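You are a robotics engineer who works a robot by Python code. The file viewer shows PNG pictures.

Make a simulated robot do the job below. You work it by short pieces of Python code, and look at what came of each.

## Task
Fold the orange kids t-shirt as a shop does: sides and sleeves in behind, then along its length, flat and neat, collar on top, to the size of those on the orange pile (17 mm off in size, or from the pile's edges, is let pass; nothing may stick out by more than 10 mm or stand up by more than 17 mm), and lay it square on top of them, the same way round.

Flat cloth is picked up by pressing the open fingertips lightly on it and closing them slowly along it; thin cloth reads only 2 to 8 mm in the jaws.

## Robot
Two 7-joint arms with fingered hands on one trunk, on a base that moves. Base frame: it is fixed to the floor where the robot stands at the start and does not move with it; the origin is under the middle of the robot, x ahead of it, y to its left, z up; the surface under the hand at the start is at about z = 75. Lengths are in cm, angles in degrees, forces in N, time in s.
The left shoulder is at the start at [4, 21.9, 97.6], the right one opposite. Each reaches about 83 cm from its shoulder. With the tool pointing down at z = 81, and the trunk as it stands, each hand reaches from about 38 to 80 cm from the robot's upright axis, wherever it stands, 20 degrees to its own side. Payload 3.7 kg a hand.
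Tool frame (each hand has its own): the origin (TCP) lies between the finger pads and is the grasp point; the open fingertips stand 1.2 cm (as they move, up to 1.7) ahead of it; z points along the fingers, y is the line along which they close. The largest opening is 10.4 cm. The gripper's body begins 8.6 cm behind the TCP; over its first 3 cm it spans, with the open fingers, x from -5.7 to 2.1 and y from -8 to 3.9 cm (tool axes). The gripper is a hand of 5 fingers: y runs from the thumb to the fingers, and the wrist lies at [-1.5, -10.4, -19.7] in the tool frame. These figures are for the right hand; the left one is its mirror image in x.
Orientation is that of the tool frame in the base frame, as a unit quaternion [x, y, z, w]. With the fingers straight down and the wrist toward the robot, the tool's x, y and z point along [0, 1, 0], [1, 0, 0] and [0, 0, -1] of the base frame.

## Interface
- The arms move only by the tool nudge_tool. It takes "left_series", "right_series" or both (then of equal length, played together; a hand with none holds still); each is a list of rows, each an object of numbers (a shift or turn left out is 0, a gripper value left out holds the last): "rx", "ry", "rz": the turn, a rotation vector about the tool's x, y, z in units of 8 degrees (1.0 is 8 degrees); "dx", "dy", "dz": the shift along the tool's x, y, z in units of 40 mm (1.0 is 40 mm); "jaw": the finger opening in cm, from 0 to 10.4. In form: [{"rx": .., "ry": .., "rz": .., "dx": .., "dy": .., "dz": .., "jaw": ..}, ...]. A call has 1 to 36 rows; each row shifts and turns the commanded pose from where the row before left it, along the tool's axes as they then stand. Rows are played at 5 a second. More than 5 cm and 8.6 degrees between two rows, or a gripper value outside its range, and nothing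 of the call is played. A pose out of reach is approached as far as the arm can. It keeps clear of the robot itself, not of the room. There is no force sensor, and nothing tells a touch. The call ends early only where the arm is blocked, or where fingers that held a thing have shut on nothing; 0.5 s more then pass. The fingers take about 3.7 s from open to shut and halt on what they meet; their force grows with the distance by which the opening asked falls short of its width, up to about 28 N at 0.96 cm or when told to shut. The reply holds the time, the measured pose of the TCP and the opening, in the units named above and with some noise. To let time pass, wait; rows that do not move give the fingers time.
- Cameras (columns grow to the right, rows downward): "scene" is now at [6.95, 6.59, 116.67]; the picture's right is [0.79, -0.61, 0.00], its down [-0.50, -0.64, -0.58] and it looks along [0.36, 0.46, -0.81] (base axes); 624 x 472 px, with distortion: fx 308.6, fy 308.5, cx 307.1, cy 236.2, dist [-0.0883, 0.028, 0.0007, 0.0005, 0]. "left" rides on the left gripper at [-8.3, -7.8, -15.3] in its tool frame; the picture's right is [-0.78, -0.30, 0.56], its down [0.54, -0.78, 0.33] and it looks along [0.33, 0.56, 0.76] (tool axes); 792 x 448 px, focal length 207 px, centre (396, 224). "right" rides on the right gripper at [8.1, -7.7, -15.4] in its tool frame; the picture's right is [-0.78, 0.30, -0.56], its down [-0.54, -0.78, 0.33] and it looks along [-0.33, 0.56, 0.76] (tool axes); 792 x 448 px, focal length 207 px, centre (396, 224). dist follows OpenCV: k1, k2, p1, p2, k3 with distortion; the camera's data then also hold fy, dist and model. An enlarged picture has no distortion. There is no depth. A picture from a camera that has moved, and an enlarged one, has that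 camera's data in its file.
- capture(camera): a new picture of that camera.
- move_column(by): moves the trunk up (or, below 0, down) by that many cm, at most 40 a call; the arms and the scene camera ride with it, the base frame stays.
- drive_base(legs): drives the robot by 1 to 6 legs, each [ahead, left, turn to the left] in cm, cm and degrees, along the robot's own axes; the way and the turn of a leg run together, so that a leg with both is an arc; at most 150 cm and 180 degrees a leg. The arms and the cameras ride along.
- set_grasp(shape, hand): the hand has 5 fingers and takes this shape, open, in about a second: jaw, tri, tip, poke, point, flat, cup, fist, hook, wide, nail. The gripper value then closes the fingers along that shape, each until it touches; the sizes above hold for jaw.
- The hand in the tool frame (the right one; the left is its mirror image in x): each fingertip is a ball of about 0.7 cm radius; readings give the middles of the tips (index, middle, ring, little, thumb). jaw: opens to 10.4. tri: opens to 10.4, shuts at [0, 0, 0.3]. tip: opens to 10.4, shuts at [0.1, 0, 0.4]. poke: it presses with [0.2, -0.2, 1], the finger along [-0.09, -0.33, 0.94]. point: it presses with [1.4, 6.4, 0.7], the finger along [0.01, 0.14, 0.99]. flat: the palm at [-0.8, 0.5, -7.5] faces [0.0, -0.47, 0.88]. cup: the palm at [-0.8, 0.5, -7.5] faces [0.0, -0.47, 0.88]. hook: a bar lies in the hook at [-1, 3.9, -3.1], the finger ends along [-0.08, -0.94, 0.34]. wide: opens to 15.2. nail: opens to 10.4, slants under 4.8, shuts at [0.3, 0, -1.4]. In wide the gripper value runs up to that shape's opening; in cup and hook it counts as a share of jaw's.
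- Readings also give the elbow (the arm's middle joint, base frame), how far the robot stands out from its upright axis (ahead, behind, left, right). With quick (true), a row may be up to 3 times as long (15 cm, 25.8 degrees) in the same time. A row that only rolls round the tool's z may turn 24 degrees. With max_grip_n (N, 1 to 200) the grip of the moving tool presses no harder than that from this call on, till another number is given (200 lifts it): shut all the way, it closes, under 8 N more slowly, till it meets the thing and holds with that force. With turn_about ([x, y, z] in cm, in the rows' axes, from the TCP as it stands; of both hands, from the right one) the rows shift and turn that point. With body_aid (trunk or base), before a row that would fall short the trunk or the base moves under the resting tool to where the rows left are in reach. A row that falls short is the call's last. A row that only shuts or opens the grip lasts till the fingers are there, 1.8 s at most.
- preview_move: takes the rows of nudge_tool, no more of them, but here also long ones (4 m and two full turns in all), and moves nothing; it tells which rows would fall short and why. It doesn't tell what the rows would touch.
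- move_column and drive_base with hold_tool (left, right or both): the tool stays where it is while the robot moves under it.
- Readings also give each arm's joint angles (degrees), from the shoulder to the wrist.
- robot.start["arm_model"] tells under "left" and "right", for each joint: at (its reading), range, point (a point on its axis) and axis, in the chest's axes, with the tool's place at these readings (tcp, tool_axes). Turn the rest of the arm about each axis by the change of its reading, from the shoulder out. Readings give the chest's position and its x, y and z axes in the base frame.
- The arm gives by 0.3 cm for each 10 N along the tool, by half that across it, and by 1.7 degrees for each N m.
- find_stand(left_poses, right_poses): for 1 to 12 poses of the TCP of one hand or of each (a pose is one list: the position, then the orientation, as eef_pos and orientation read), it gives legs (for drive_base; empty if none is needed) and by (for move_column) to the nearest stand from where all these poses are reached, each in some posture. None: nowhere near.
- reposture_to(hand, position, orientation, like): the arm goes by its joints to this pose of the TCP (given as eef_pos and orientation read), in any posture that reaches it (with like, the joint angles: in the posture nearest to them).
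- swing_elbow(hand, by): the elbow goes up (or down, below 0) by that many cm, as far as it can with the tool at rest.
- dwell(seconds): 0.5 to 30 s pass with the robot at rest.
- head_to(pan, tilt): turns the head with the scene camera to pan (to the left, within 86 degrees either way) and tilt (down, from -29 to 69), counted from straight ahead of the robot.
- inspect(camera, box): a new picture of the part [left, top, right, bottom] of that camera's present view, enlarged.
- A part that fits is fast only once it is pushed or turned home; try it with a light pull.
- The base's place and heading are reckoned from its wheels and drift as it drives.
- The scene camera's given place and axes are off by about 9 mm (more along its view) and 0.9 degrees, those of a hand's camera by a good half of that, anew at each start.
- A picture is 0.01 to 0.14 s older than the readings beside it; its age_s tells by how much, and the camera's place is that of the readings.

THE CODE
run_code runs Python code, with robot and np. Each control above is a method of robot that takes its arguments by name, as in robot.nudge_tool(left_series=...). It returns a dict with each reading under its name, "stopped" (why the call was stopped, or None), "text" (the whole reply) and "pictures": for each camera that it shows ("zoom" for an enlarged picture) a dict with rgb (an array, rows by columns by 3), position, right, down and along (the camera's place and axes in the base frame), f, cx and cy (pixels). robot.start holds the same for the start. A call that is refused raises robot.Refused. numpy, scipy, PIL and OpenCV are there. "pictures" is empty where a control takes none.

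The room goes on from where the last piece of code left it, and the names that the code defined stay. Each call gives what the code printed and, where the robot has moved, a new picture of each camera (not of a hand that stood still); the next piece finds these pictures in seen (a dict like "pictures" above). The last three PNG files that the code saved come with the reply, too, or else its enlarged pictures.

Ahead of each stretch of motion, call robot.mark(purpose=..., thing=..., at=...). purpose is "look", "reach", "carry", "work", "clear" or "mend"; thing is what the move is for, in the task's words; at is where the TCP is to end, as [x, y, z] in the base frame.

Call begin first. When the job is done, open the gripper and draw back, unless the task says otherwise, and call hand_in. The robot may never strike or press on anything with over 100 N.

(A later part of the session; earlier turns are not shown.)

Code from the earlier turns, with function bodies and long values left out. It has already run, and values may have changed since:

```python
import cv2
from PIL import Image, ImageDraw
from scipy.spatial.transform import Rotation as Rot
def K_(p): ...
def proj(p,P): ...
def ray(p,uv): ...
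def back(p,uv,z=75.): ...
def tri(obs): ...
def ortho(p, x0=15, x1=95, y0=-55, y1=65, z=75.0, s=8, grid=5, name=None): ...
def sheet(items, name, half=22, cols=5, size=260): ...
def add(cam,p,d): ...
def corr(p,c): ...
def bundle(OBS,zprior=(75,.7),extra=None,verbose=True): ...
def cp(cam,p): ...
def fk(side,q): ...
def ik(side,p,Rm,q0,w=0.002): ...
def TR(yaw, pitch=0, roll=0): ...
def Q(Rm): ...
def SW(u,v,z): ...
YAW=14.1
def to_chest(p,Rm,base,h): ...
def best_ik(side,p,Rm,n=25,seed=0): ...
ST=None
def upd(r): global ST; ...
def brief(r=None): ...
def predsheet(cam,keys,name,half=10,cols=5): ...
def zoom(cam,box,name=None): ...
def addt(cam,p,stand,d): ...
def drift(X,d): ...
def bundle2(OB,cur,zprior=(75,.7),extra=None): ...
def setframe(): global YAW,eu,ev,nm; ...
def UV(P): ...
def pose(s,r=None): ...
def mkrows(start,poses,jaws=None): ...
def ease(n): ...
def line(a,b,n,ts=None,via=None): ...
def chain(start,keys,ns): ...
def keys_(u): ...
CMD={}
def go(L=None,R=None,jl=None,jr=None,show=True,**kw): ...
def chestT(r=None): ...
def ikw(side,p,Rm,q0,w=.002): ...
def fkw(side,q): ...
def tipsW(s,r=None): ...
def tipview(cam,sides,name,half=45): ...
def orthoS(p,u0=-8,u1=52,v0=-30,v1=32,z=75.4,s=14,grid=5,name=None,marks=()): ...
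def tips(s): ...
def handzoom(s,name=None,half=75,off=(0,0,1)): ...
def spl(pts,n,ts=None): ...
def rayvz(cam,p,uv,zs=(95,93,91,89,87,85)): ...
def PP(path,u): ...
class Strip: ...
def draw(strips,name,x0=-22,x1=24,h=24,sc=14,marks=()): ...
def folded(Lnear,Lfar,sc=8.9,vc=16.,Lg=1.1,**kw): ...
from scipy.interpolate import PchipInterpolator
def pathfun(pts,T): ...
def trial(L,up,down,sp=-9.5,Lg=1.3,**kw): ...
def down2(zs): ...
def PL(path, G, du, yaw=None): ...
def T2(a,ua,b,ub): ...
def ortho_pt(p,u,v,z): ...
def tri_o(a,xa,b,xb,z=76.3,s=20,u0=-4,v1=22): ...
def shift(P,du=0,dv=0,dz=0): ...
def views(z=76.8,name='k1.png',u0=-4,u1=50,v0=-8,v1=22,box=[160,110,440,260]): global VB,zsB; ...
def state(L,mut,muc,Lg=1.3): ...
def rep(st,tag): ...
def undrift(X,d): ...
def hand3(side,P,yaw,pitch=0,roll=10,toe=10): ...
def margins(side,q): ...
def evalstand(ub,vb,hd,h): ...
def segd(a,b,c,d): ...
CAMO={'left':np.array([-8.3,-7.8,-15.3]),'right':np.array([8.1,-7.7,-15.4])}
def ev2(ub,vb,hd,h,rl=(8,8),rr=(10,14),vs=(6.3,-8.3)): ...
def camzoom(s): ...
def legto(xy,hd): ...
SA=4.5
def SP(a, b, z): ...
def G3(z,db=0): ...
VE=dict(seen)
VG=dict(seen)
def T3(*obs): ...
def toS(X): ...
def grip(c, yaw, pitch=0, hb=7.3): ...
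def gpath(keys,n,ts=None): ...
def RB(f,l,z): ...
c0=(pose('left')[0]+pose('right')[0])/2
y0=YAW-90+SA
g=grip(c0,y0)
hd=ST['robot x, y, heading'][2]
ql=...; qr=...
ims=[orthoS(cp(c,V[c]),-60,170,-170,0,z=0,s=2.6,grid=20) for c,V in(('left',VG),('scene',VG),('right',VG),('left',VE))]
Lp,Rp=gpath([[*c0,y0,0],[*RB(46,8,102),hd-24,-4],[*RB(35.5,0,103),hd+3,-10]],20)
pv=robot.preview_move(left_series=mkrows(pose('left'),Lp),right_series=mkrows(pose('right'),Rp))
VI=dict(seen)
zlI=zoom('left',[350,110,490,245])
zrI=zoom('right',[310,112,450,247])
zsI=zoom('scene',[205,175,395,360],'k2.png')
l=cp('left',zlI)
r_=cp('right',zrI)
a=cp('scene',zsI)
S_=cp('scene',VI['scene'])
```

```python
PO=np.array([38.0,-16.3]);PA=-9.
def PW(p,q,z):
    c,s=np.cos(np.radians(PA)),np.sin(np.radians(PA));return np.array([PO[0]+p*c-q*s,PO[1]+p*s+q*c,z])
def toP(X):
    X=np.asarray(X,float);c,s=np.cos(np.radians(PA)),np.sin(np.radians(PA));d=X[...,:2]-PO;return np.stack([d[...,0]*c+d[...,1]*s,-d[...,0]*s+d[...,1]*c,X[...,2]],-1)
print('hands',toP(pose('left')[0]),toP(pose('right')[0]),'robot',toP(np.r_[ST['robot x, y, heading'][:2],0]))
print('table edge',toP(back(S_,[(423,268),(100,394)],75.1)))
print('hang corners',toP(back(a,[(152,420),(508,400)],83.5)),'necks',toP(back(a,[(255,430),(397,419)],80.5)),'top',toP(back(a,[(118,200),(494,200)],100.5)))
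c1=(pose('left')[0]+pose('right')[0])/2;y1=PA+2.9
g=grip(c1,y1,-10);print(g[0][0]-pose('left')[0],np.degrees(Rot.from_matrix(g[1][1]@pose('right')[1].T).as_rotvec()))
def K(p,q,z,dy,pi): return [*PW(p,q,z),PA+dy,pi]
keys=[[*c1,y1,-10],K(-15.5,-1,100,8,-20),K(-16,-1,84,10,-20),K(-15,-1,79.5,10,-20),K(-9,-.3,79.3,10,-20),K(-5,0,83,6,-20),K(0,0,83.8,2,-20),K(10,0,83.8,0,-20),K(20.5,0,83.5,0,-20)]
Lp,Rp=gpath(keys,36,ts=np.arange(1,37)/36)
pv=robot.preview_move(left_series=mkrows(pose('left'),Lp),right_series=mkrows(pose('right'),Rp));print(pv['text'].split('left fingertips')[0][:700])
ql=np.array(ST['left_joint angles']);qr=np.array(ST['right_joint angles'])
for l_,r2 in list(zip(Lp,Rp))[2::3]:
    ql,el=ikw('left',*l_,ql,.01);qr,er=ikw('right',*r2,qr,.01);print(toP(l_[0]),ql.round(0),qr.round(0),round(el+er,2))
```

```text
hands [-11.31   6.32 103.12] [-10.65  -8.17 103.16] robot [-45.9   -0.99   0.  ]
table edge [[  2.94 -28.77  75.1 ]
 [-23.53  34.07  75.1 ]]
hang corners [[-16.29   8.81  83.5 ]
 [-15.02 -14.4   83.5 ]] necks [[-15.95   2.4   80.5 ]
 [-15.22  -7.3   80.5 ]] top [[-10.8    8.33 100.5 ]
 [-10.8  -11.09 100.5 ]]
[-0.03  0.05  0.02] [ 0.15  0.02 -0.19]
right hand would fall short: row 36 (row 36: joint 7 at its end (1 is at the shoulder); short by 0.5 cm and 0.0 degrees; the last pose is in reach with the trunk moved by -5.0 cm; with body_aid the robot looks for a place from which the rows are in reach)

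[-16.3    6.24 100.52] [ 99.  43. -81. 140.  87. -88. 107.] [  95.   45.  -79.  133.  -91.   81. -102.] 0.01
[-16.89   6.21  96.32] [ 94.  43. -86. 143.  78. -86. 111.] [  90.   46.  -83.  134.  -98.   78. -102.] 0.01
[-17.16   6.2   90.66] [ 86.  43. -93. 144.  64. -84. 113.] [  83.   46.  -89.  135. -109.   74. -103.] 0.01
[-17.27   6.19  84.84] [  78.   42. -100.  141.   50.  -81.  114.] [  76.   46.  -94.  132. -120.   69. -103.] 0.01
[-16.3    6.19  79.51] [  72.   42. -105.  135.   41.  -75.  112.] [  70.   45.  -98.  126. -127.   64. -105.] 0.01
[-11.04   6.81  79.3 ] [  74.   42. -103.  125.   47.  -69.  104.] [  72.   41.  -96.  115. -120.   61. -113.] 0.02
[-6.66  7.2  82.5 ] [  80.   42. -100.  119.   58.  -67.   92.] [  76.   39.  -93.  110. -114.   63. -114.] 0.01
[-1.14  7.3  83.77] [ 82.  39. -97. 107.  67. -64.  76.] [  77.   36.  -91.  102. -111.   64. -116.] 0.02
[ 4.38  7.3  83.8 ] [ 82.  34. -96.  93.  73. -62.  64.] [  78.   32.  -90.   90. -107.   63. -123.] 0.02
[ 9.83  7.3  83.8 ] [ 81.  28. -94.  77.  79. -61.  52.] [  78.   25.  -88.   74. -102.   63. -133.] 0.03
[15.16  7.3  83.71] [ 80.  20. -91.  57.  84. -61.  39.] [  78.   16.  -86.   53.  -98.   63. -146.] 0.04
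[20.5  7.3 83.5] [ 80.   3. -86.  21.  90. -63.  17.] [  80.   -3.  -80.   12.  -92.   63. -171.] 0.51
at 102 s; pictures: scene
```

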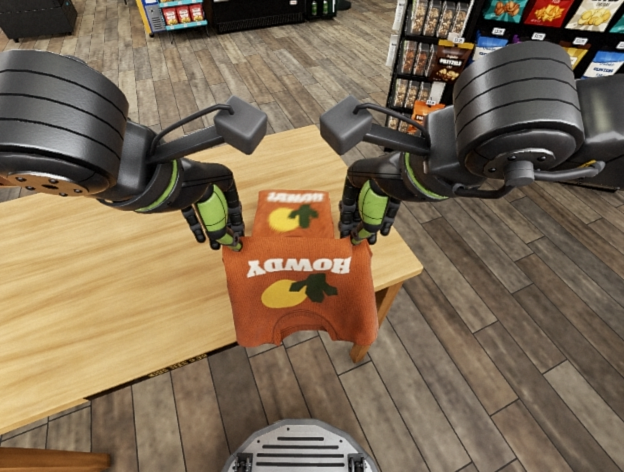

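```python
keys=[[*c1,y1,-10],K(-15.5,-1,102,7,-21),K(-17.3,-1,96,10,-27),K(-17.3,-1,84,10,-27),K(-15,-1,79,10,-27),K(-8.5,-.3,78.6,10,-27),K(-6.5,0,80,9,-26)]
Lp,Rp=gpath(keys,26)
pv=robot.preview_move(left_series=mkrows(pose('left'),Lp),right_series=mkrows(pose('right'),Rp));print(pv['text'].split('left fingertips')[0][:700])
if pv['text'].startswith('every'):
    go(Lp,Rp,show=False);print(toP(pose('left')[0]),toP(pose('right')[0]))
    zoom('scene',[195,215,415,420],'k2.png');
```

```text
every row is in reach

left uvz [ 59.36 -25.47  80.01] err [ 0.02 -0.19  0.01] [-0.09  0.23  0.03] open 0.35
right uvz [ 73.56 -28.69  79.99] err [ 0.07 -0.15 -0.01] [0.05 0.24 0.08] open 0.11
[-7.59  7.03 80.01] [-5.27 -7.34 79.99]
at 108 s; pictures: scene, right, left, k2.png
```

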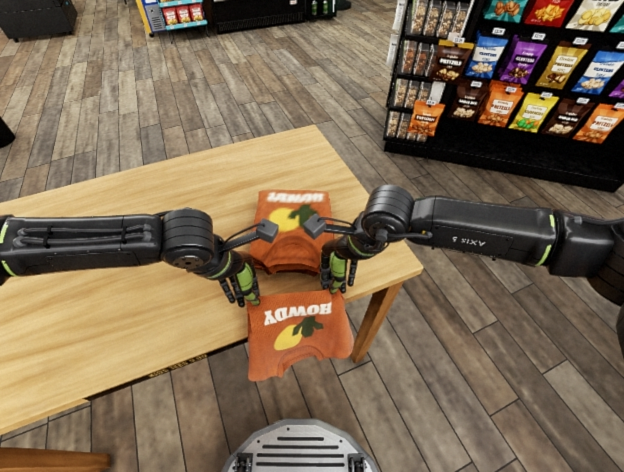

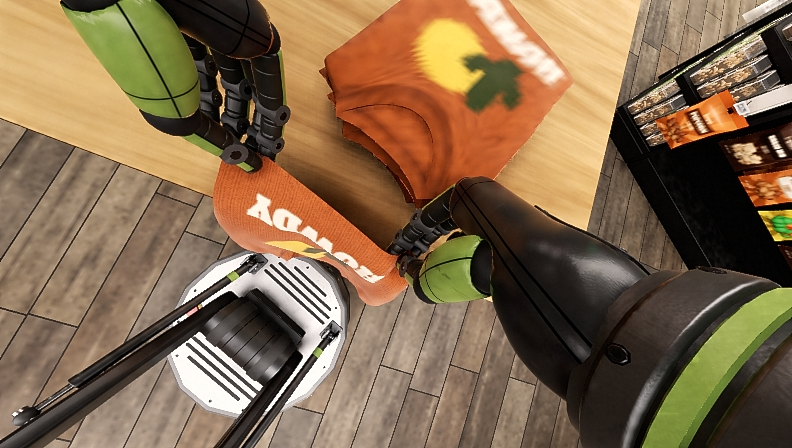

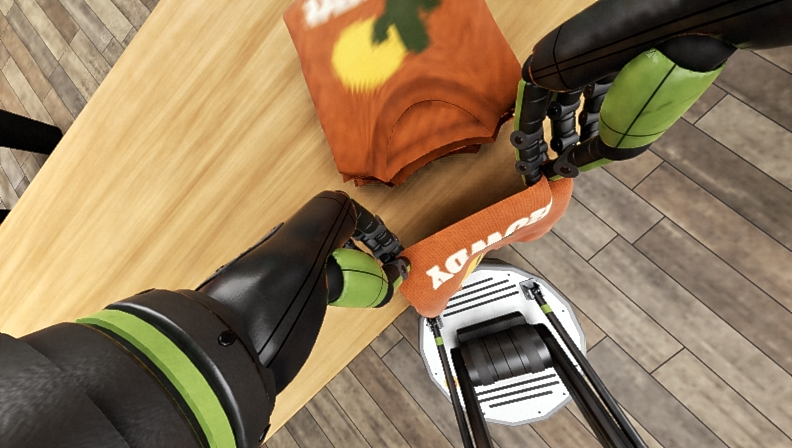

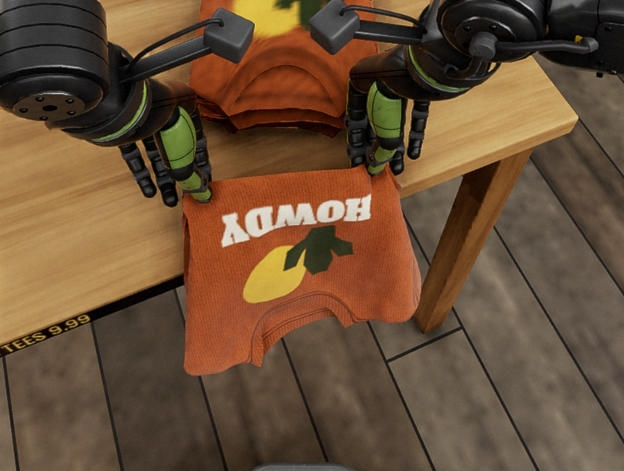

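```python
keys=[K(-6.5,0,80,9,-26),K(-4.2,0,82.6,7,-25),K(-1,0,84,4,-24),K(3,0,84,1,-22),K(9,0,84,0,-20)]
Lp,Rp=gpath(keys,16)
go(Lp,Rp,show=False);print(toP(pose('left')[0]),toP(pose('right')[0]))
zoom('scene',[205,190,405,370],'k2.png');
```

```text
left uvz [65.55 -9.99 83.97] err [ 0.04 -0.22 -0.03] [0.18 0.12 0.07] open 0.35
right uvz [ 79.07 -15.44  83.92] err [ 0.05 -0.2  -0.08] [ 0.33  0.24 -0.17] open 0.08
[ 9.07  7.09 83.97] [ 9.08 -7.49 83.92]
at 112 s; pictures: scene, right, left, k2.png
```

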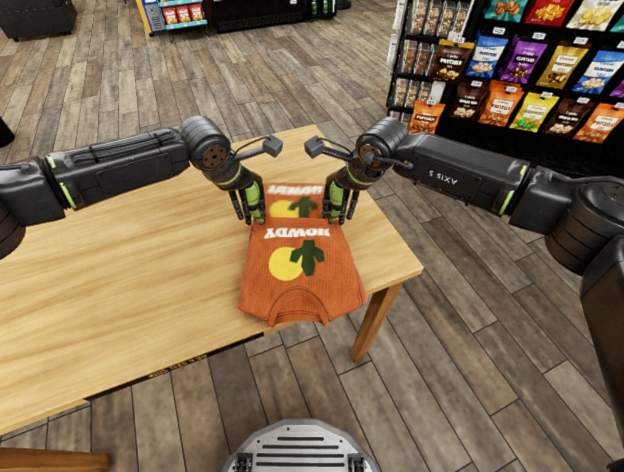

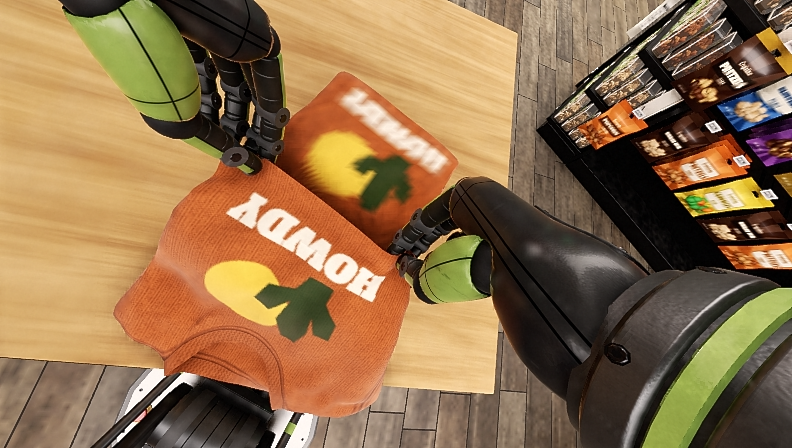

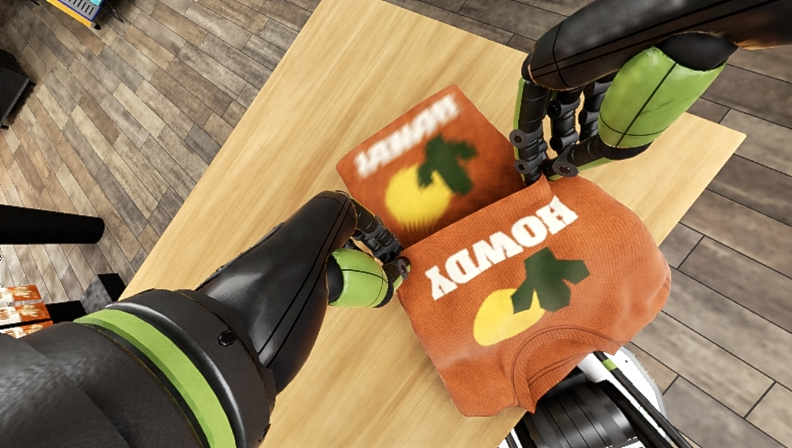

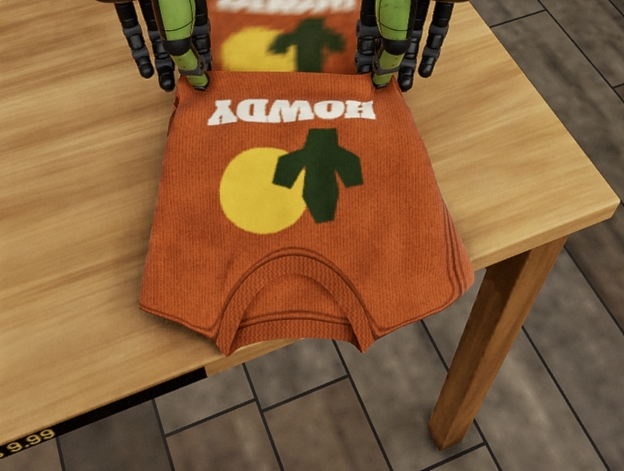

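```python
def orthoP(p,p0=-16,p1=26,q0=-18,q1=18,z=81.,s=16,grid=2,name=None,marks=()):
    H=int((p1-p0)*s);W=int((q1-q0)*s)
    A=p1-(np.arange(H)+.5)/s;B=q1-(np.arange(W)+.5)/s
    c,sn=np.cos(np.radians(PA)),np.sin(np.radians(PA))
    X=PO[0]+A[:,None]*c-B[None,:]*sn;Y=PO[1]+A[:,None]*sn+B[None,:]*c
    uv=proj(p,np.stack([X,Y,np.full_like(X,z)],-1)).astype(np.float32)
    im=cv2.remap(np.ascontiguousarray(p['rgb']),uv[...,0],uv[...,1],cv2.INTER_CUBIC);ov=im.copy()
    ps=np.arange(np.ceil(p0/grid)*grid,p1+.01,grid);qs=np.arange(np.ceil(q0/grid)*grid,q1+.01,grid)
    for a_ in ps: r=int((p1-a_)*s);cv2.line(ov,(0,r),(W,r),(0,255,255),1)
    for b_ in qs: cc=int((q1-b_)*s);cv2.line(ov,(cc,0),(cc,H),(0,255,255),1)
    im=cv2.addWeighted(ov,.25,im,.75,0)
    for a_ in ps: cv2.putText(im,'%g'%a_,(2,int((p1-a_)*s)-2),0,.38,(255,255,255),1)
    for b_ in qs: cv2.putText(im,'%g'%b_,(int((q1-b_)*s)+2,12),0,.38,(255,255,255),1)
    for m in marks: cv2.circle(im,(int((q1-m[1])*s),int((p1-m[0])*s)),int(.7*s),(0,0,255),1)
    if name: Image.fromarray(im).save(name)
    return im
brief()
VJ={c:robot.capture(camera=c)['pictures'][c] for c in('scene','left','right')}
zsJ=zoom('scene',[215,170,395,340])
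Image.fromarray(np.hstack([orthoP(cp('scene',zsJ),s=13),orthoP(cp('left',VJ['left']),s=13),orthoP(cp('right',VJ['right']),s=13)])).save('k1.png')
```

```text
t 112.4 stopped None base [-7.48, -10.14, -9.1] chest [-7.32, -10.09, 114.46]
left [48.07, -10.72, 83.97] y [ 0.91 -0.23 -0.34] z [-0.38 -0.13 -0.92] open 0.35 q [81.7, 29.1, -93.7, 79.6, 78.0, -61.6, 54.4] elbow [29.98, 19.9, 110.29]
   tips [[-0.1, 1.32, 0.41], [1.01, 0.88, 0.36], [2.82, 0.45, 0.0], [4.27, 0.54, -1.25], [-0.21, 0.06, -0.07]]
right [45.8, -25.12, 83.92] y [ 0.94  0.01 -0.34] z [-0.33  0.25 -0.91] open 0.08 q [78.0, 26.9, -87.9, 77.1, -102.7, 63.1, -131.2] elbow [18.99, -49.31, 108.49]
   tips [[0.52, 0.82, 0.48], [-1.34, 1.29, 0.62], [-2.77, 0.21, 0.13], [-4.33, 0.39, -1.18], [-0.48, 0.28, -0.19]]
at 113 s; pictures: k1.png
```

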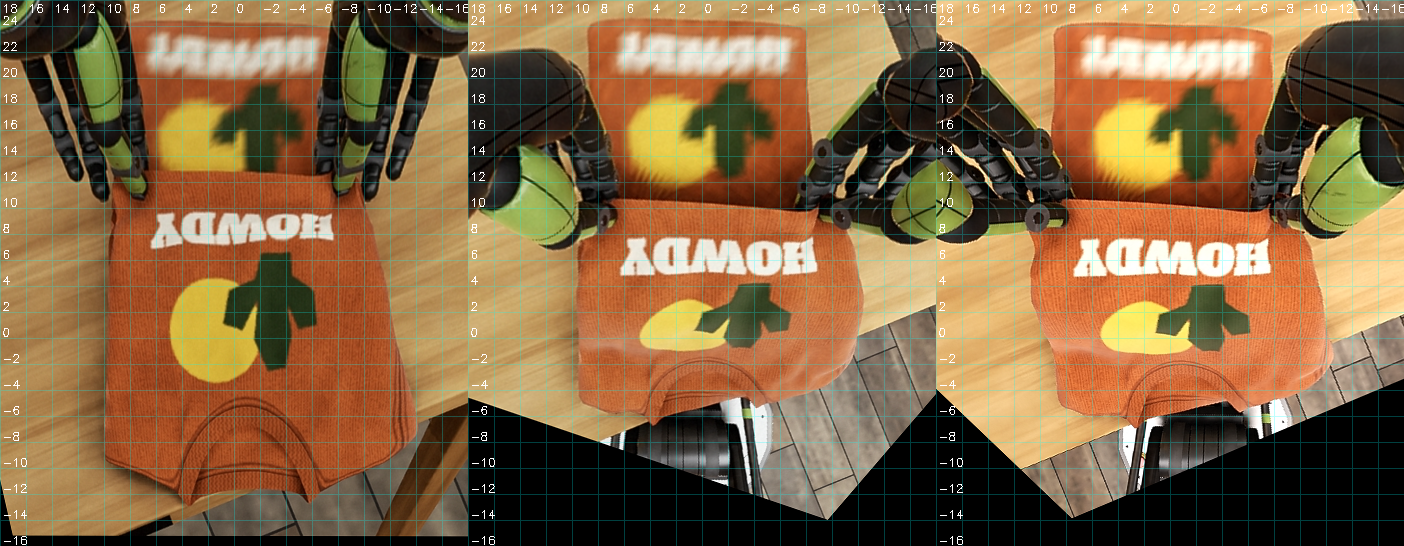

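```python
keys=[K(9,0,84,0,-20),K(7.5,0,86.5,0,-19),K(1.5,0,92.5,0,-15),K(-5,0,99,0,-12),K(-8.5,0,104,0,-10)]
Lp,Rp=gpath(keys,18)
pv=robot.preview_move(left_series=mkrows(CMD['left'],Lp),right_series=mkrows(CMD['right'],Rp));print(pv['text'][:40])
robot.mark(purpose='mend',thing='orange t-shirt, take it off the pile to refold its shoulders',at=list(Rp[-1][0]))
go(Lp,Rp,show=False)
VK={c:robot.capture(camera=c)['pictures'][c] for c in('scene','left','right')}
zlK=zoom('left',[340,100,500,255]);zrK=zoom('right',[300,100,460,255])
Image.fromarray(np.hstack([orthoP(cp('left',zlK),-4,28,-14,14,z=80.8,s=16),orthoP(cp('right',zrK),-4,28,-14,14,z=80.8,s=16),orthoP(cp('left',zlI),-4,28,-14,14,z=80.8,s=16)])).save('k1.png')
```

```text
every row is in reach
left fingertips at
left uvz [ 58.97 -26.15 103.96] err [ 0.09 -0.18 -0.04] [-0.17  0.11  0.1 ] open 0.35
right uvz [ 72.5  -31.61 103.93] err [ 0.1  -0.17 -0.07] [ 0.21  0.33 -0.17] open 0.08
at 117 s; pictures: scene, right, left, k1.png
```

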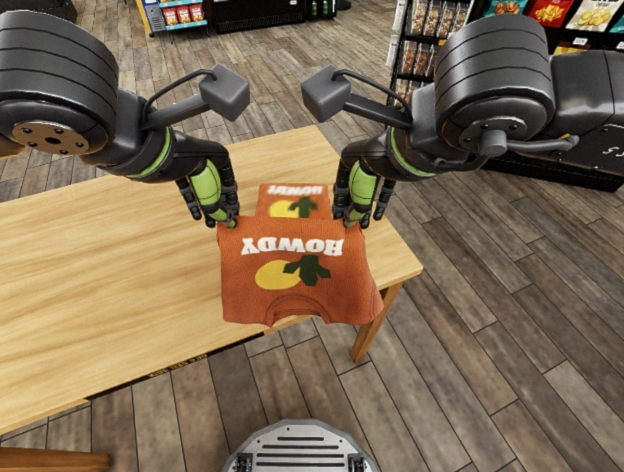

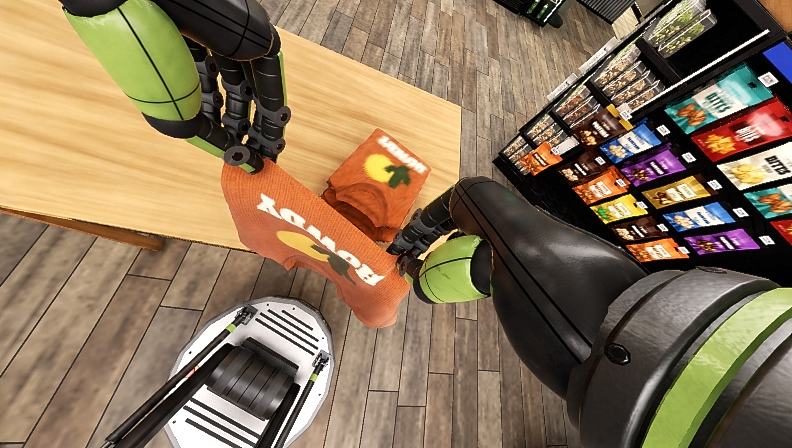

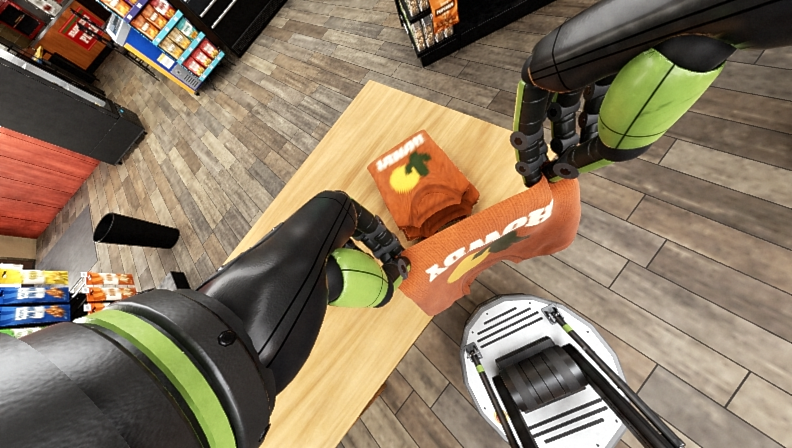

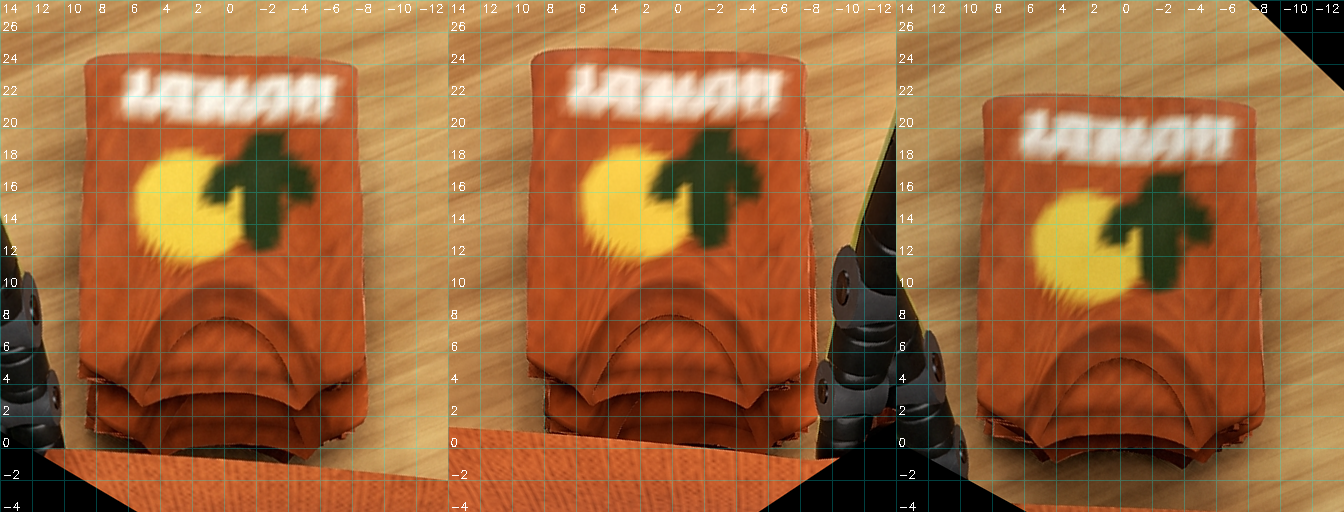

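```python
brief()
S_=cp('scene',VK['scene']);print('table',UV(back(S_,[(423,268),(100,394),(317,124)],75.1)),'robot',UV(np.r_[ST['robot x, y, heading'][:2],0]),ST['robot x, y, heading'][2]-YAW)
cN=(CMD['left'][0]+CMD['right'][0])/2;hd=ST['robot x, y, heading'][2]
def ikrun(Lp,Rp,step=3,base=None,h=None):
    ql=np.array(ST['left_joint angles']);qr=np.array(ST['right_joint angles'])
    for i,(l_,r2) in enumerate(zip(Lp,Rp)):
        ql,el=ikw('left',*l_,ql,.01);qr,er=ikw('right',*r2,qr,.01)
        if i%step==step-1 or i==len(Lp)-1:
            A=fkw('left',ql)[2];B=fkw('right',qr)[2];A=[A[1],A[3],A[5],A[6],l_[0]];B=[B[1],B[3],B[5],B[6],r2[0]]
            print(ql.round(0),qr.round(0),round(el+er,2),'arms %.1f cams %.1f'%(min(segd(A[i],A[i+1],B[j],B[j+1]) for i in range(4) for j in range(4)),np.linalg.norm(l_[0]+l_[1]@CAMO['left']-r2[0]-r2[1]@CAMO['right'])))
for rel,f,lft in((53,51,-19),(48,50,-16)):
    Lp,Rp=gpath([[*cN,PA,-10],[*RB(45,lft/2,103),hd+rel/2,-4],[*RB(f,lft,101),hd+rel,0],[*RB(f,lft,79),hd+rel,0]],30,ts=np.arange(1,31)/30)
    pv=robot.preview_move(left_series=mkrows(CMD['left'],Lp),right_series=mkrows(CMD['right'],Rp));print(pv['text'].split('left fingertips')[0][:400])
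    ikrun(Lp,Rp,5)
```

```text
t 116.9 stopped None base [-7.48, -10.14, -9.1] chest [-7.5, -10.06, 114.54]
left [30.84, -7.94, 103.96] y [ 0.96 -0.24 -0.17] z [-0.22 -0.16 -0.96] open 0.35 q [104.2, 45.5, -83.2, 129.5, 83.0, -82.2, 86.0] elbow [25.69, 28.2, 120.59]
   tips [[-0.1, 1.32, 0.41], [1.01, 0.88, 0.36], [2.82, 0.45, 0.0], [4.27, 0.54, -1.25], [-0.21, 0.06, -0.07]]
right [28.56, -22.35, 103.93] y [ 0.98  0.   -0.18] z [-0.17  0.22 -0.96] open 0.08 q [99.2, 42.4, -78.3, 127.6, -97.8, 83.5, -97.3] elbow [13.6, -55.89, 119.0]
   tips [[0.52, 0.82, 0.48], [-1.34, 1.29, 0.62], [-2.77, 0.21, 0.13], [-4.33, 0.39, -1.18], [-0.48, 0.28, -0.19]]
table [[ 96.65 -29.11  75.1 ]
 [ 28.44 -30.07  75.1 ]
 [ 97.35  32.65  75.1 ]] robot [ 52.51 -63.99   0.  ] -22.081296632331032
right hand would fall short: row 11, 12, 13, 14, 15, 16, 17, 20, 22, 24, 26, 28, 30 (row 11: joint 7 at its end (1 is at the shoulder); short by 1.5 cm and 4.0 degrees; another posture of the arm reaches the last pose; with body_aid the robot looks for a place from which the rows are in reach)

[106.  29. -87. 124.  75. -89. 109.] [  94.   51.  -77.  116.  -94.   74. -132.] 0.01 arms 14.6 cams 6.3
[107.  10. -91. 109.  73. -98. 127.] [  89.   53.  -74.   98.  -82.   70. -171.] 0.01 arms 14.6 cams 6.3
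[ 106.  -14.  -94.   80.   74. -106.  138.] [  84.   51.  -68.   99.  -90.   72. -172.] 12.54 arms 13.6 cams 6.3
[ 102.  -17.  -97.   75.   73. -105.  141.] [  93.   53.  -87.  101.  -90.   59. -172.] 14.1 arms 11.9 cams 6.3
[  95.  -19. -104.   75.   68.  -99.  145.] [ 111.   47. -130.  102.  -90.   26. -172.] 13.55 arms 11.5 cams 6.3
[  82.  -22. -115.   66.   60.  -90.  148.] [ 104.   38. -147.   94.  -94.    3. -172.] 12.22 arms 12.7 cams 6.3
right hand would fall short: row 11, 12, 13, 14, 15, 16, 19, 21, 23, 25, 27, 29 (row 11: joint 7 at its end (1 is at the shoulder); short by 0.8 cm and 2.0 degrees; another posture of the arm reaches the last pose; with body_aid the robot looks for a place from which the rows are in reach)

[105.  31. -87. 124.  75. -88. 106.] [  94.   50.  -77.  117.  -95.   74. -130.] 0.01 arms 14.6 cams 6.3
[106.  13. -91. 112.  72. -97. 125.] [  89.   52.  -74.   99.  -84.   70. -167.] 0.01 arms 14.6 cams 6.3
[ 105.   -8.  -94.   88.   73. -105.  138.] [  83.   50.  -67.   98.  -90.   72. -172.] 9.99 arms 14.3 cams 6.3
[ 102.   -9.  -97.   88.   70. -103.  141.] [  88.   52.  -82.  100.  -90.   60. -172.] 10.51 arms 14.2 cams 6.3
[  94.  -11. -104.   87.   64.  -98.  145.] [ 101.   50. -115.  101.  -90.   35. -172.] 10.31 arms 14.1 cams 6.3
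[  83.  -14. -115.   80.   56.  -90.  149.] [ 102.   39. -142.   94.  -90.    7. -172.] 9.58 arms 14.3 cams 6.3
at 118 s; pictures: scene
```

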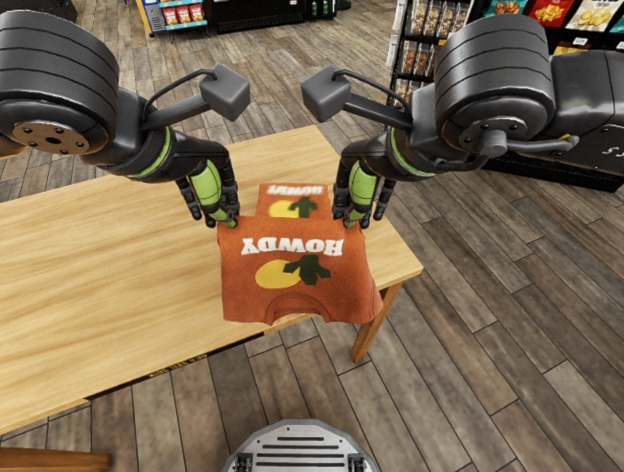

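```python
robot.mark(purpose='mend',thing='orange t-shirt, lay it out on the table again',at=list(SW(24,-11,79)))
leg=legto(SW(7,-55,0),YAW-37);print(leg)
upd(robot.drive_base(legs=[leg]));CMD.clear();brief()
cN=(pose('left')[0]+pose('right')[0])/2;hd=ST['robot x, y, heading'][2]
yN=np.degrees(np.arctan2(*(pose('left')[0]-pose('right')[0])[[1,0]]))-90;print(hd,yN,UV(cN))
Lp,Rp=gpath([[*cN,yN,-10],[*SW(26,-14,103),(yN+YAW-90)/2,-5],[*SW(24,-4,101),YAW-90,0]],18)
L2,R2=gpath([[*SW(24,-4,101),YAW-90,0],[*SW(27,-4,96),YAW-90,0],[*SW(20,-4,90),YAW-90,0],[*SW(23,-4,78),YAW-90,0]],12)
pv=robot.preview_move(left_series=mkrows(pose('left'),Lp+L2),right_series=mkrows(pose('right'),Rp+R2));print(pv['text'].split('left fingertips')[0][:400])
ikrun(Lp+L2,Rp+R2,5)
```

```text
[-14.656278707870536, 44.146633237999986, -14.918703367668966]
t 121.2 stopped None base [-9.23, 34.99, -23.7] chest [-8.9, 35.06, 114.54]
left [28.64, 27.35, 103.96] y [ 0.86 -0.47 -0.17] z [-0.25 -0.1  -0.96] open 0.35 q [104.2, 45.4, -83.2, 129.5, 83.1, -82.2, 86.1] elbow [32.91, 63.59, 120.6]
   tips [[-0.1, 1.32, 0.41], [1.01, 0.88, 0.36], [2.82, 0.45, 0.0], [4.27, 0.54, -1.25], [-0.3, 0.1, -0.04]]
right [22.78, 14.02, 103.94] y [ 0.95 -0.25 -0.18] z [-0.11  0.26 -0.96] open 0.08 q [99.2, 42.4, -78.3, 127.6, -97.8, 83.5, -97.3] elbow [-0.2, -14.69, 119.0]
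   tips [[0.52, 0.82, 0.48], [-1.34, 1.29, 0.62], [-2.77, 0.21, 0.13], [-4.33, 0.39, -1.18], [-0.48, 0.28, -0.19]]
-23.7 -23.730766145398945 [ 29.92 -24.72 103.95]
every row is in reach

[100.  54. -83. 123.  85. -75.  60.] [ 101.   30.  -82.  125. -105.   89.  -79.] 0.01 arms 14.6 cams 6.3
[ 94.  57. -80. 104.  97. -68.  17.] [ 103.   11.  -87.  112. -109.   99.  -56.] 0.01 arms 14.6 cams 6.3
[ 89.  49. -76.  78. 110. -73. -21.] [ 103.   -8.  -91.   90. -110.  106.  -45.] 0.01 arms 14.6 cams 6.3
[ 86.  42. -76.  65. 112. -74. -34.] [ 100.  -12.  -95.   82. -112.  105.  -43.] 0.0 arms 14.6 cams 6.3
[ 74.  51. -76.  72. 113. -66. -42.] [  90.  -22. -103.   75. -117.  101.  -35.] 0.0 arms 14.6 cams 6.3
[ 65.  41. -77.  58. 113. -59. -52.] [  79.  -21. -114.   69. -125.   91.  -33.] 0.0 arms 14.6 cams 6.3
at 121 s; pictures: scene, right, left
```

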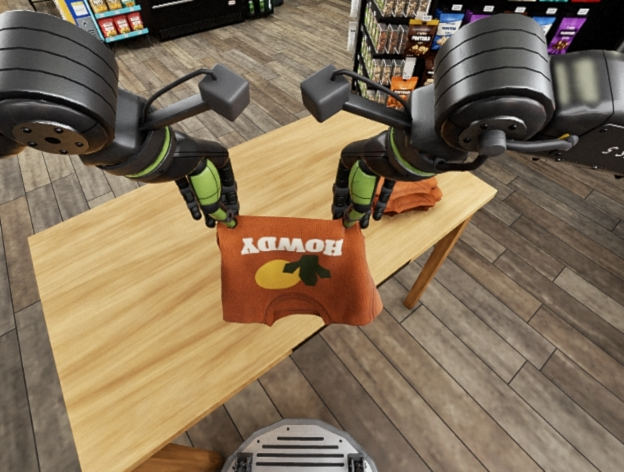

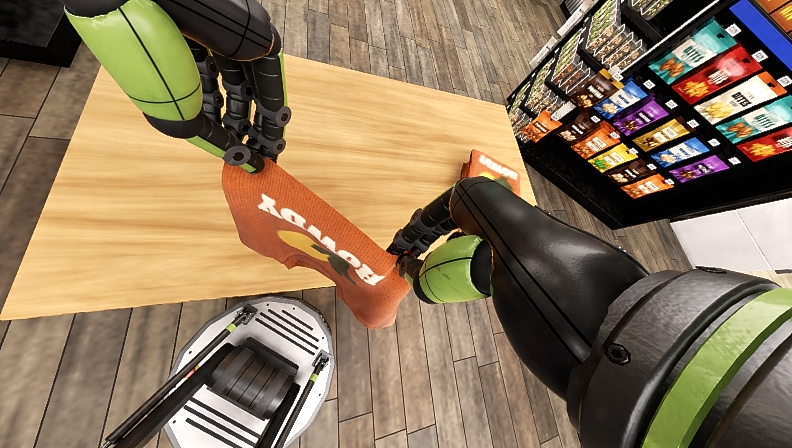

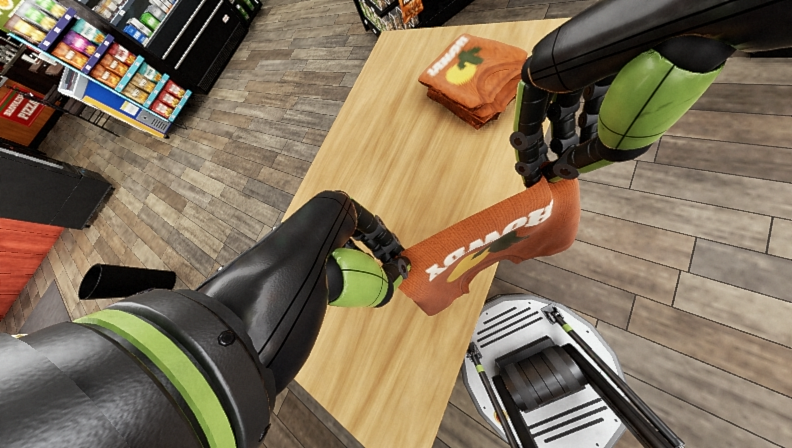

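```python
Lp,Rp=gpath([[*cN,yN,-10],[*SW(27,-13,102.5),(yN+YAW-90)/2,-5],[*SW(26,-3,100),YAW-90,0]],18)
go(Lp,Rp,show=False)
VL={c:robot.capture(camera=c)['pictures'][c] for c in('scene','left','right')}
c=proj(cp('scene',VL['scene']),SW(26,-3,87));zsL=zoom('scene',[c[0]-75,c[1]-60,c[0]+75,c[1]+70],'k2.png')
```

```text
left uvz [25.95  4.33 99.92] err [ 0.02  0.05 -0.08] [-0.17  0.03 -0.13] open 0.3
right uvz [ 25.96 -10.19  99.94] err [ 0.1   0.06 -0.06] [-0.08  0.23  0.03] open 0.08
at 126 s; pictures: scene, right, left, k2.png
```

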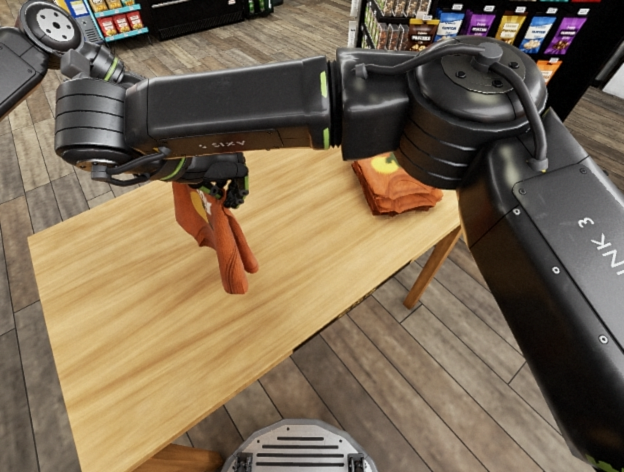

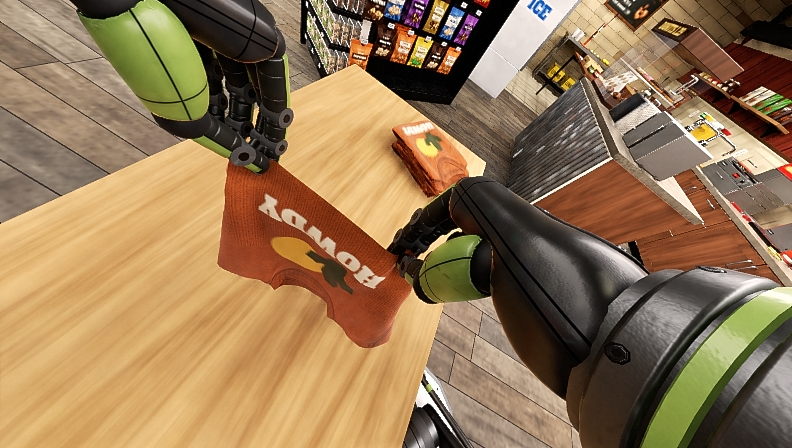

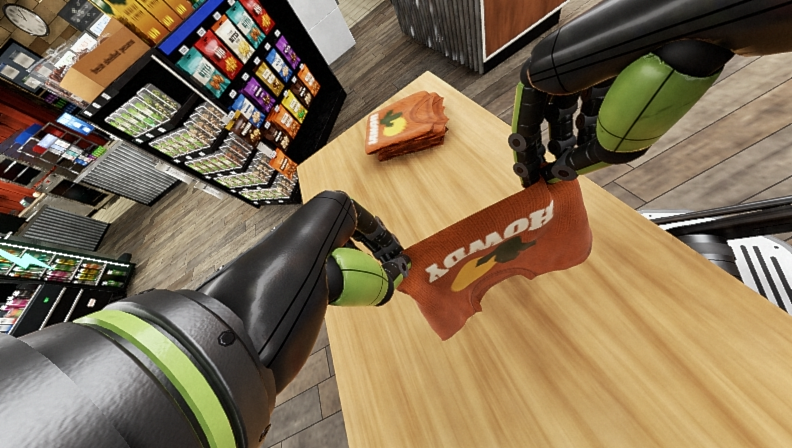

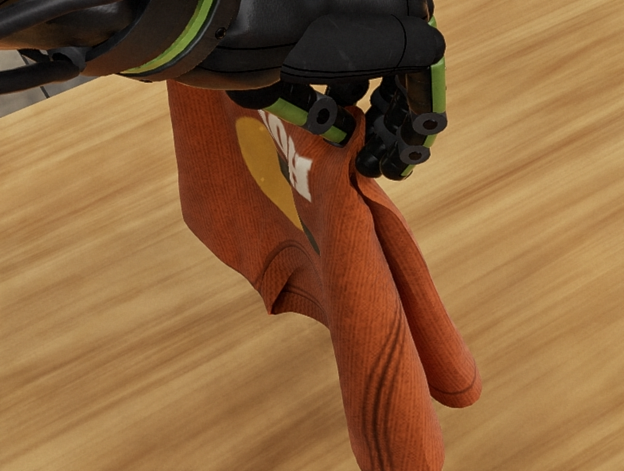

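```python
def KS(u,v,z,pi=0): return [*SW(u,v,z),YAW-90,pi]
Lp,Rp=gpath([KS(26,-3,100),KS(26.5,-3,97.6),KS(28.3,-3,95.9),KS(25.5,-3,94.3),KS(23.3,-3,92.3),KS(24.5,-3,89.5)],16)
go(Lp,Rp,show=False)
c=proj(cp('scene',VL['scene']),SW(26,-3,82));zsL=zoom('scene',[c[0]-95,c[1]-60,c[0]+95,c[1]+85],'k2.png')
```

```text
left uvz [24.36  4.34 89.42] err [ 0.01  0.14 -0.08] [-0.15 -0.08 -0.02] open 0.19
right uvz [ 24.47 -10.16  89.4 ] err [ 0.13  0.06 -0.1 ] [-0.06  0.24 -0.22] open 0.08
at 131 s; pictures: scene, right, left, k2.png
```

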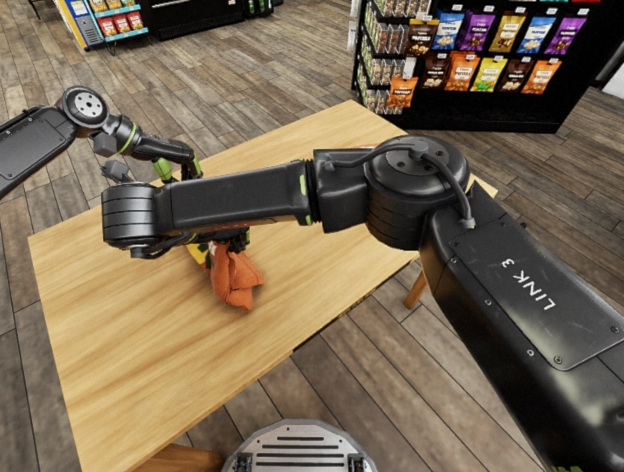

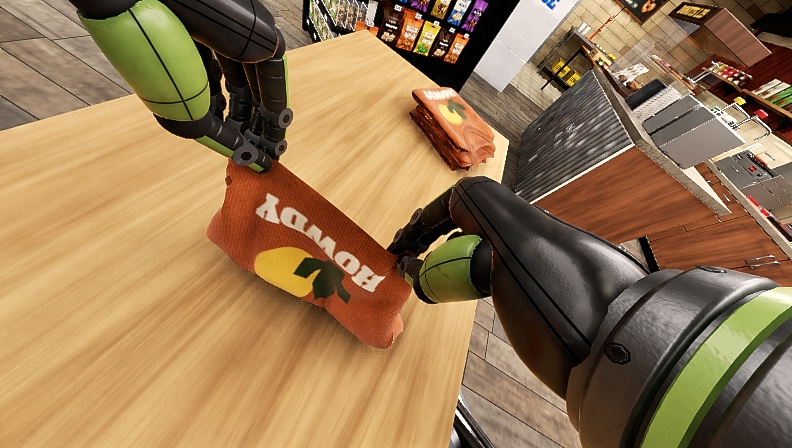

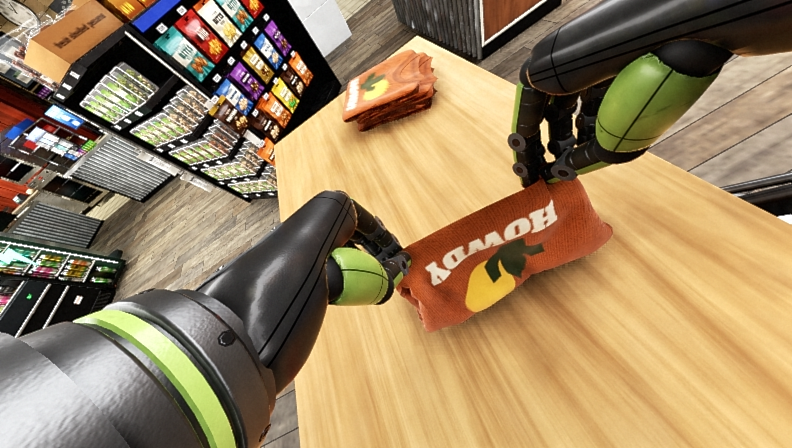

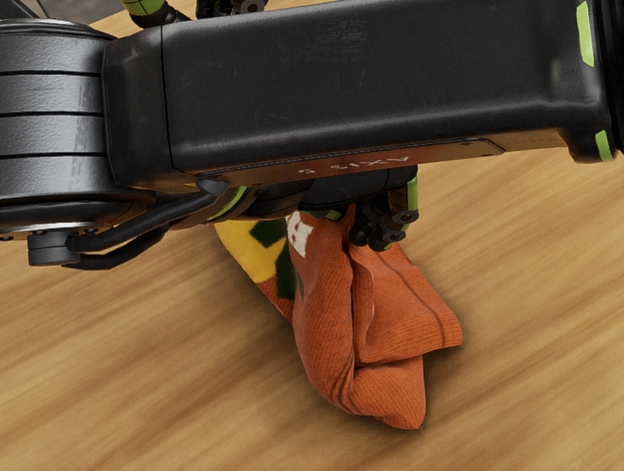

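```python
keys=[KS(24.5,-3,89.5),KS(24.5,-4,96),KS(24,-6,100.5),KS(24.3,-7,98.2),KS(27,-7.5,95.6),KS(32,-8,91,3),KS(38,-8.5,85.5,8),KS(45.5,-9,78,14)]
Lp,Rp=gpath(keys,30)
pv=robot.preview_move(left_series=mkrows(CMD['left'],Lp),right_series=mkrows(CMD['right'],Rp));print(pv['text'].split('left fingertips')[0][:400])
ikrun(Lp,Rp,5)
if pv['text'].startswith('every'):
    robot.mark(purpose='mend',thing='orange t-shirt, lay it on the table to open it again',at=list(Rp[-1][0]))
    go(Lp,Rp,show=False)
    c=proj(cp('scene',VL['scene']),SW(33,-8,77));zsL=zoom('scene',[c[0]-95,c[1]-70,c[0]+95,c[1]+75],'k2.png')
```

```text
every row is in reach

[ 81.  44. -76.  66. 112. -71. -37.] [  91.  -14.  -94.   80. -121.  107.  -42.] 0.0 arms 14.6 cams 6.3
[ 87.  48. -76.  76. 112. -74. -28.] [  97.  -12.  -88.   88. -116.  114.  -40.] 0.0 arms 14.6 cams 6.3
[ 80.  40. -78.  72. 109. -64. -30.] [  91.   -2.  -96.   95. -122.  109.  -38.] 0.0 arms 14.6 cams 6.3
[ 73.  29. -77.  60. 109. -55. -38.] [  87.    4. -105.   96. -131.  102.  -39.] 0.0 arms 14.6 cams 6.3
[ 68.  16. -73.  41. 112. -51. -52.] [  83.    7. -113.   92. -139.   96.  -40.] 0.01 arms 14.6 cams 6.3
[ 68.   1. -66.  11. 118. -55. -72.] [  80.    8. -117.   88. -143.   92.  -40.] 0.09 arms 14.6 cams 6.3
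left uvz [45.54 -1.67 77.93] err [ 0.04 -0.03 -0.07] [ 0.18 -0.11 -0.03] open 0.19
right uvz [ 45.57 -16.36  77.94] err [-0.05 -0.08 -0.06] [ 0.1  -0.    0.25] open 0.08
at 138 s; pictures: scene, right, left, k2.png
```

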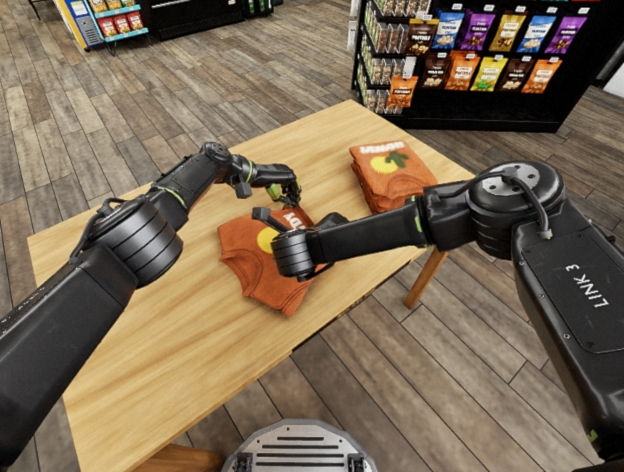

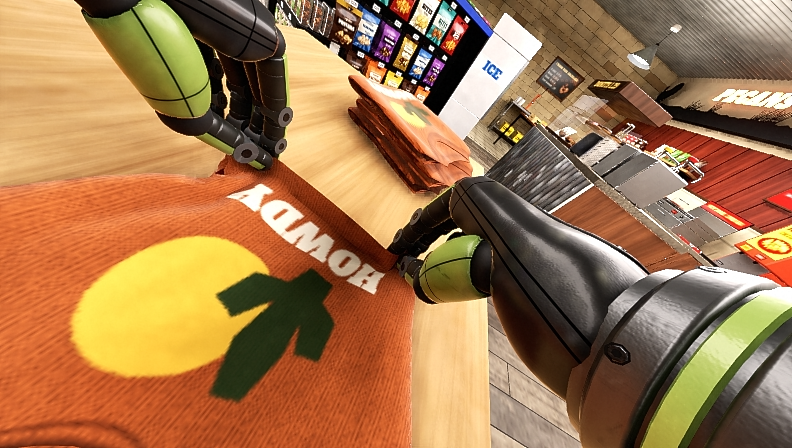

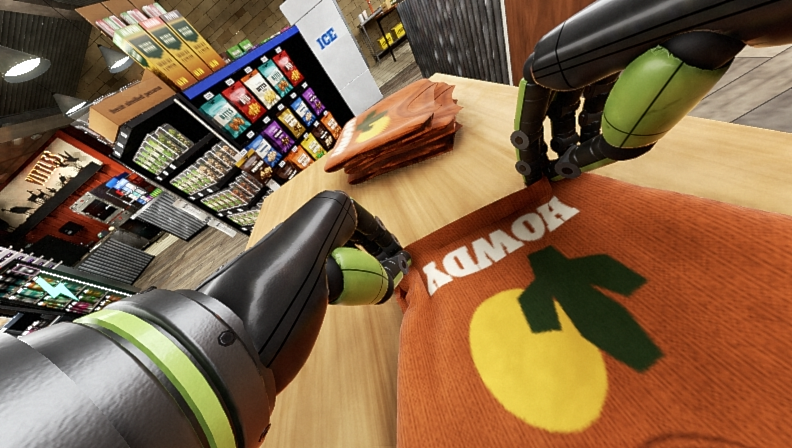

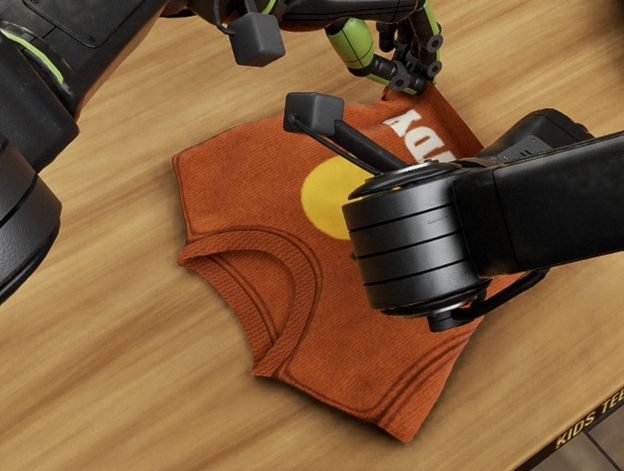

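```python
S_=cp('scene',seen['scene']);print('table corners',UV(back(S_,[(28,236),(353,99),(497,191)],75.1)))
robot.mark(purpose='clear',thing='orange t-shirt',at=list(RB(56,0,88)))
hd=ST['robot x, y, heading'][2]
L1=[shift(CMD['left'],-.1*i,0,dz) for i,dz in enumerate((0,.1,.3,.7,1.6,3,4.6))];R1=[shift(CMD['right'],-.1*i,0,dz) for i,dz in enumerate((0,.1,.3,.7,1.6,3,4.6))]
n=14;tt=np.sin(np.linspace(0,np.pi/2,n+1)[1:])*.6+.4*np.arange(1,n+1)/n
Lp=L1+line(L1[-1],(RB(52,25,88),TR(hd)),n,ts=tt);Rp=R1+line(R1[-1],(RB(57,-4,88),TR(hd)),n,ts=tt)
j=[1.3,1.9,2.5,3.1,3.6,3.6,3.6]+[3.6]*n
pv=robot.preview_move(left_series=mkrows(CMD['left'],Lp),right_series=mkrows(CMD['right'],Rp));print(pv['text'].split('left fingertips')[0][:400])
ikrun(Lp,Rp,4)
if pv['text'].startswith('every'):
    go(Lp,Rp,j,j,show=False)
    robot.mark(purpose='reach',thing='orange t-shirt, far shoulder',at=list(SW(26,3,76.2)))
    leg=legto(SW(27,-54.8,0),YAW);print(leg)
    upd(robot.drive_base(legs=[leg]));CMD.clear();brief()
```

```text
table corners [[-12.05  32.15  75.1 ]
 [ 97.71  32.17  75.1 ]
 [ 96.97 -28.97  75.1 ]]
every row is in reach

[ 71.  -3. -62.   2. 116. -58. -77.] [  82.    8. -118.   88. -141.   92.  -39.] 0.29 arms 14.6 cams 6.3
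[ 75.  -1. -64.   2. 114. -61. -69.] [  88.   10. -115.   94. -138.   92.  -44.] 3.67 arms 14.7 cams 5.7
[ 78.   4. -70.   2. 107. -62. -47.] [  93.   15. -115.   96. -135.   80.  -61.] 11.4 arms 18.5 cams 7.3
[ 82.   7. -78.   2.  99. -65. -27.] [  96.   17. -114.   94. -130.   69.  -78.] 16.36 arms 24.3 cams 10.6
[ 84.   9. -83.   2.  93. -68. -13.] [  97.   19. -113.   91. -124.   62.  -92.] 18.81 arms 28.7 cams 13.2
[ 84.   9. -84.   2.  92. -69. -11.] [  97.   19. -113.   90. -123.   61.  -94.] 19.13 arms 29.4 cams 13.6
left uvz [19.05  1.16 87.97] err [ 0.06  0.1  -0.03] [0.1  0.06 0.19] open 3.62
right uvz [ 45.43 -12.18  87.94] err [ 0.07 -0.05 -0.06] [-0.1  -0.06 -0.13] open 3.46
[6.771681544663807, -17.99365752239922, 36.68129663233103]
t 145.7 stopped None base [-4.22, 17.25, 11.2] chest [-3.96, 17.38, 114.51]
left [41.73, 51.97, 87.96] y [ 0.98  0.2  -0.  ] z [-0.  0. -1.] open 3.62 q [77.5, 59.2, -87.1, 110.7, 49.2, -64.1, 61.0] elbow [7.59, 68.61, 110.8]
   tips [[-0.63, 2.4, 0.41], [1.12, 2.43, 0.42], [2.78, 2.49, 0.0], [4.3, 2.7, -1.11], [0.04, -2.57, 0.25]]
right [52.47, 24.44, 87.94] y [0.98 0.2  0.  ] z [ 0.  0. -1.] open 3.46 q [97.7, 18.8, -113.2, 90.4, -122.5, 60.9, -93.9] elbow [35.42, -5.9, 117.9]
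   tips [[0.61, 2.47, 0.43], [-1.04, 2.53, 0.4], [-2.79, 2.54, 0.09], [-4.27, 2.69, -1.14], [-0.02, -2.59, 0.26]]
at 146 s; pictures: scene, right, left
```

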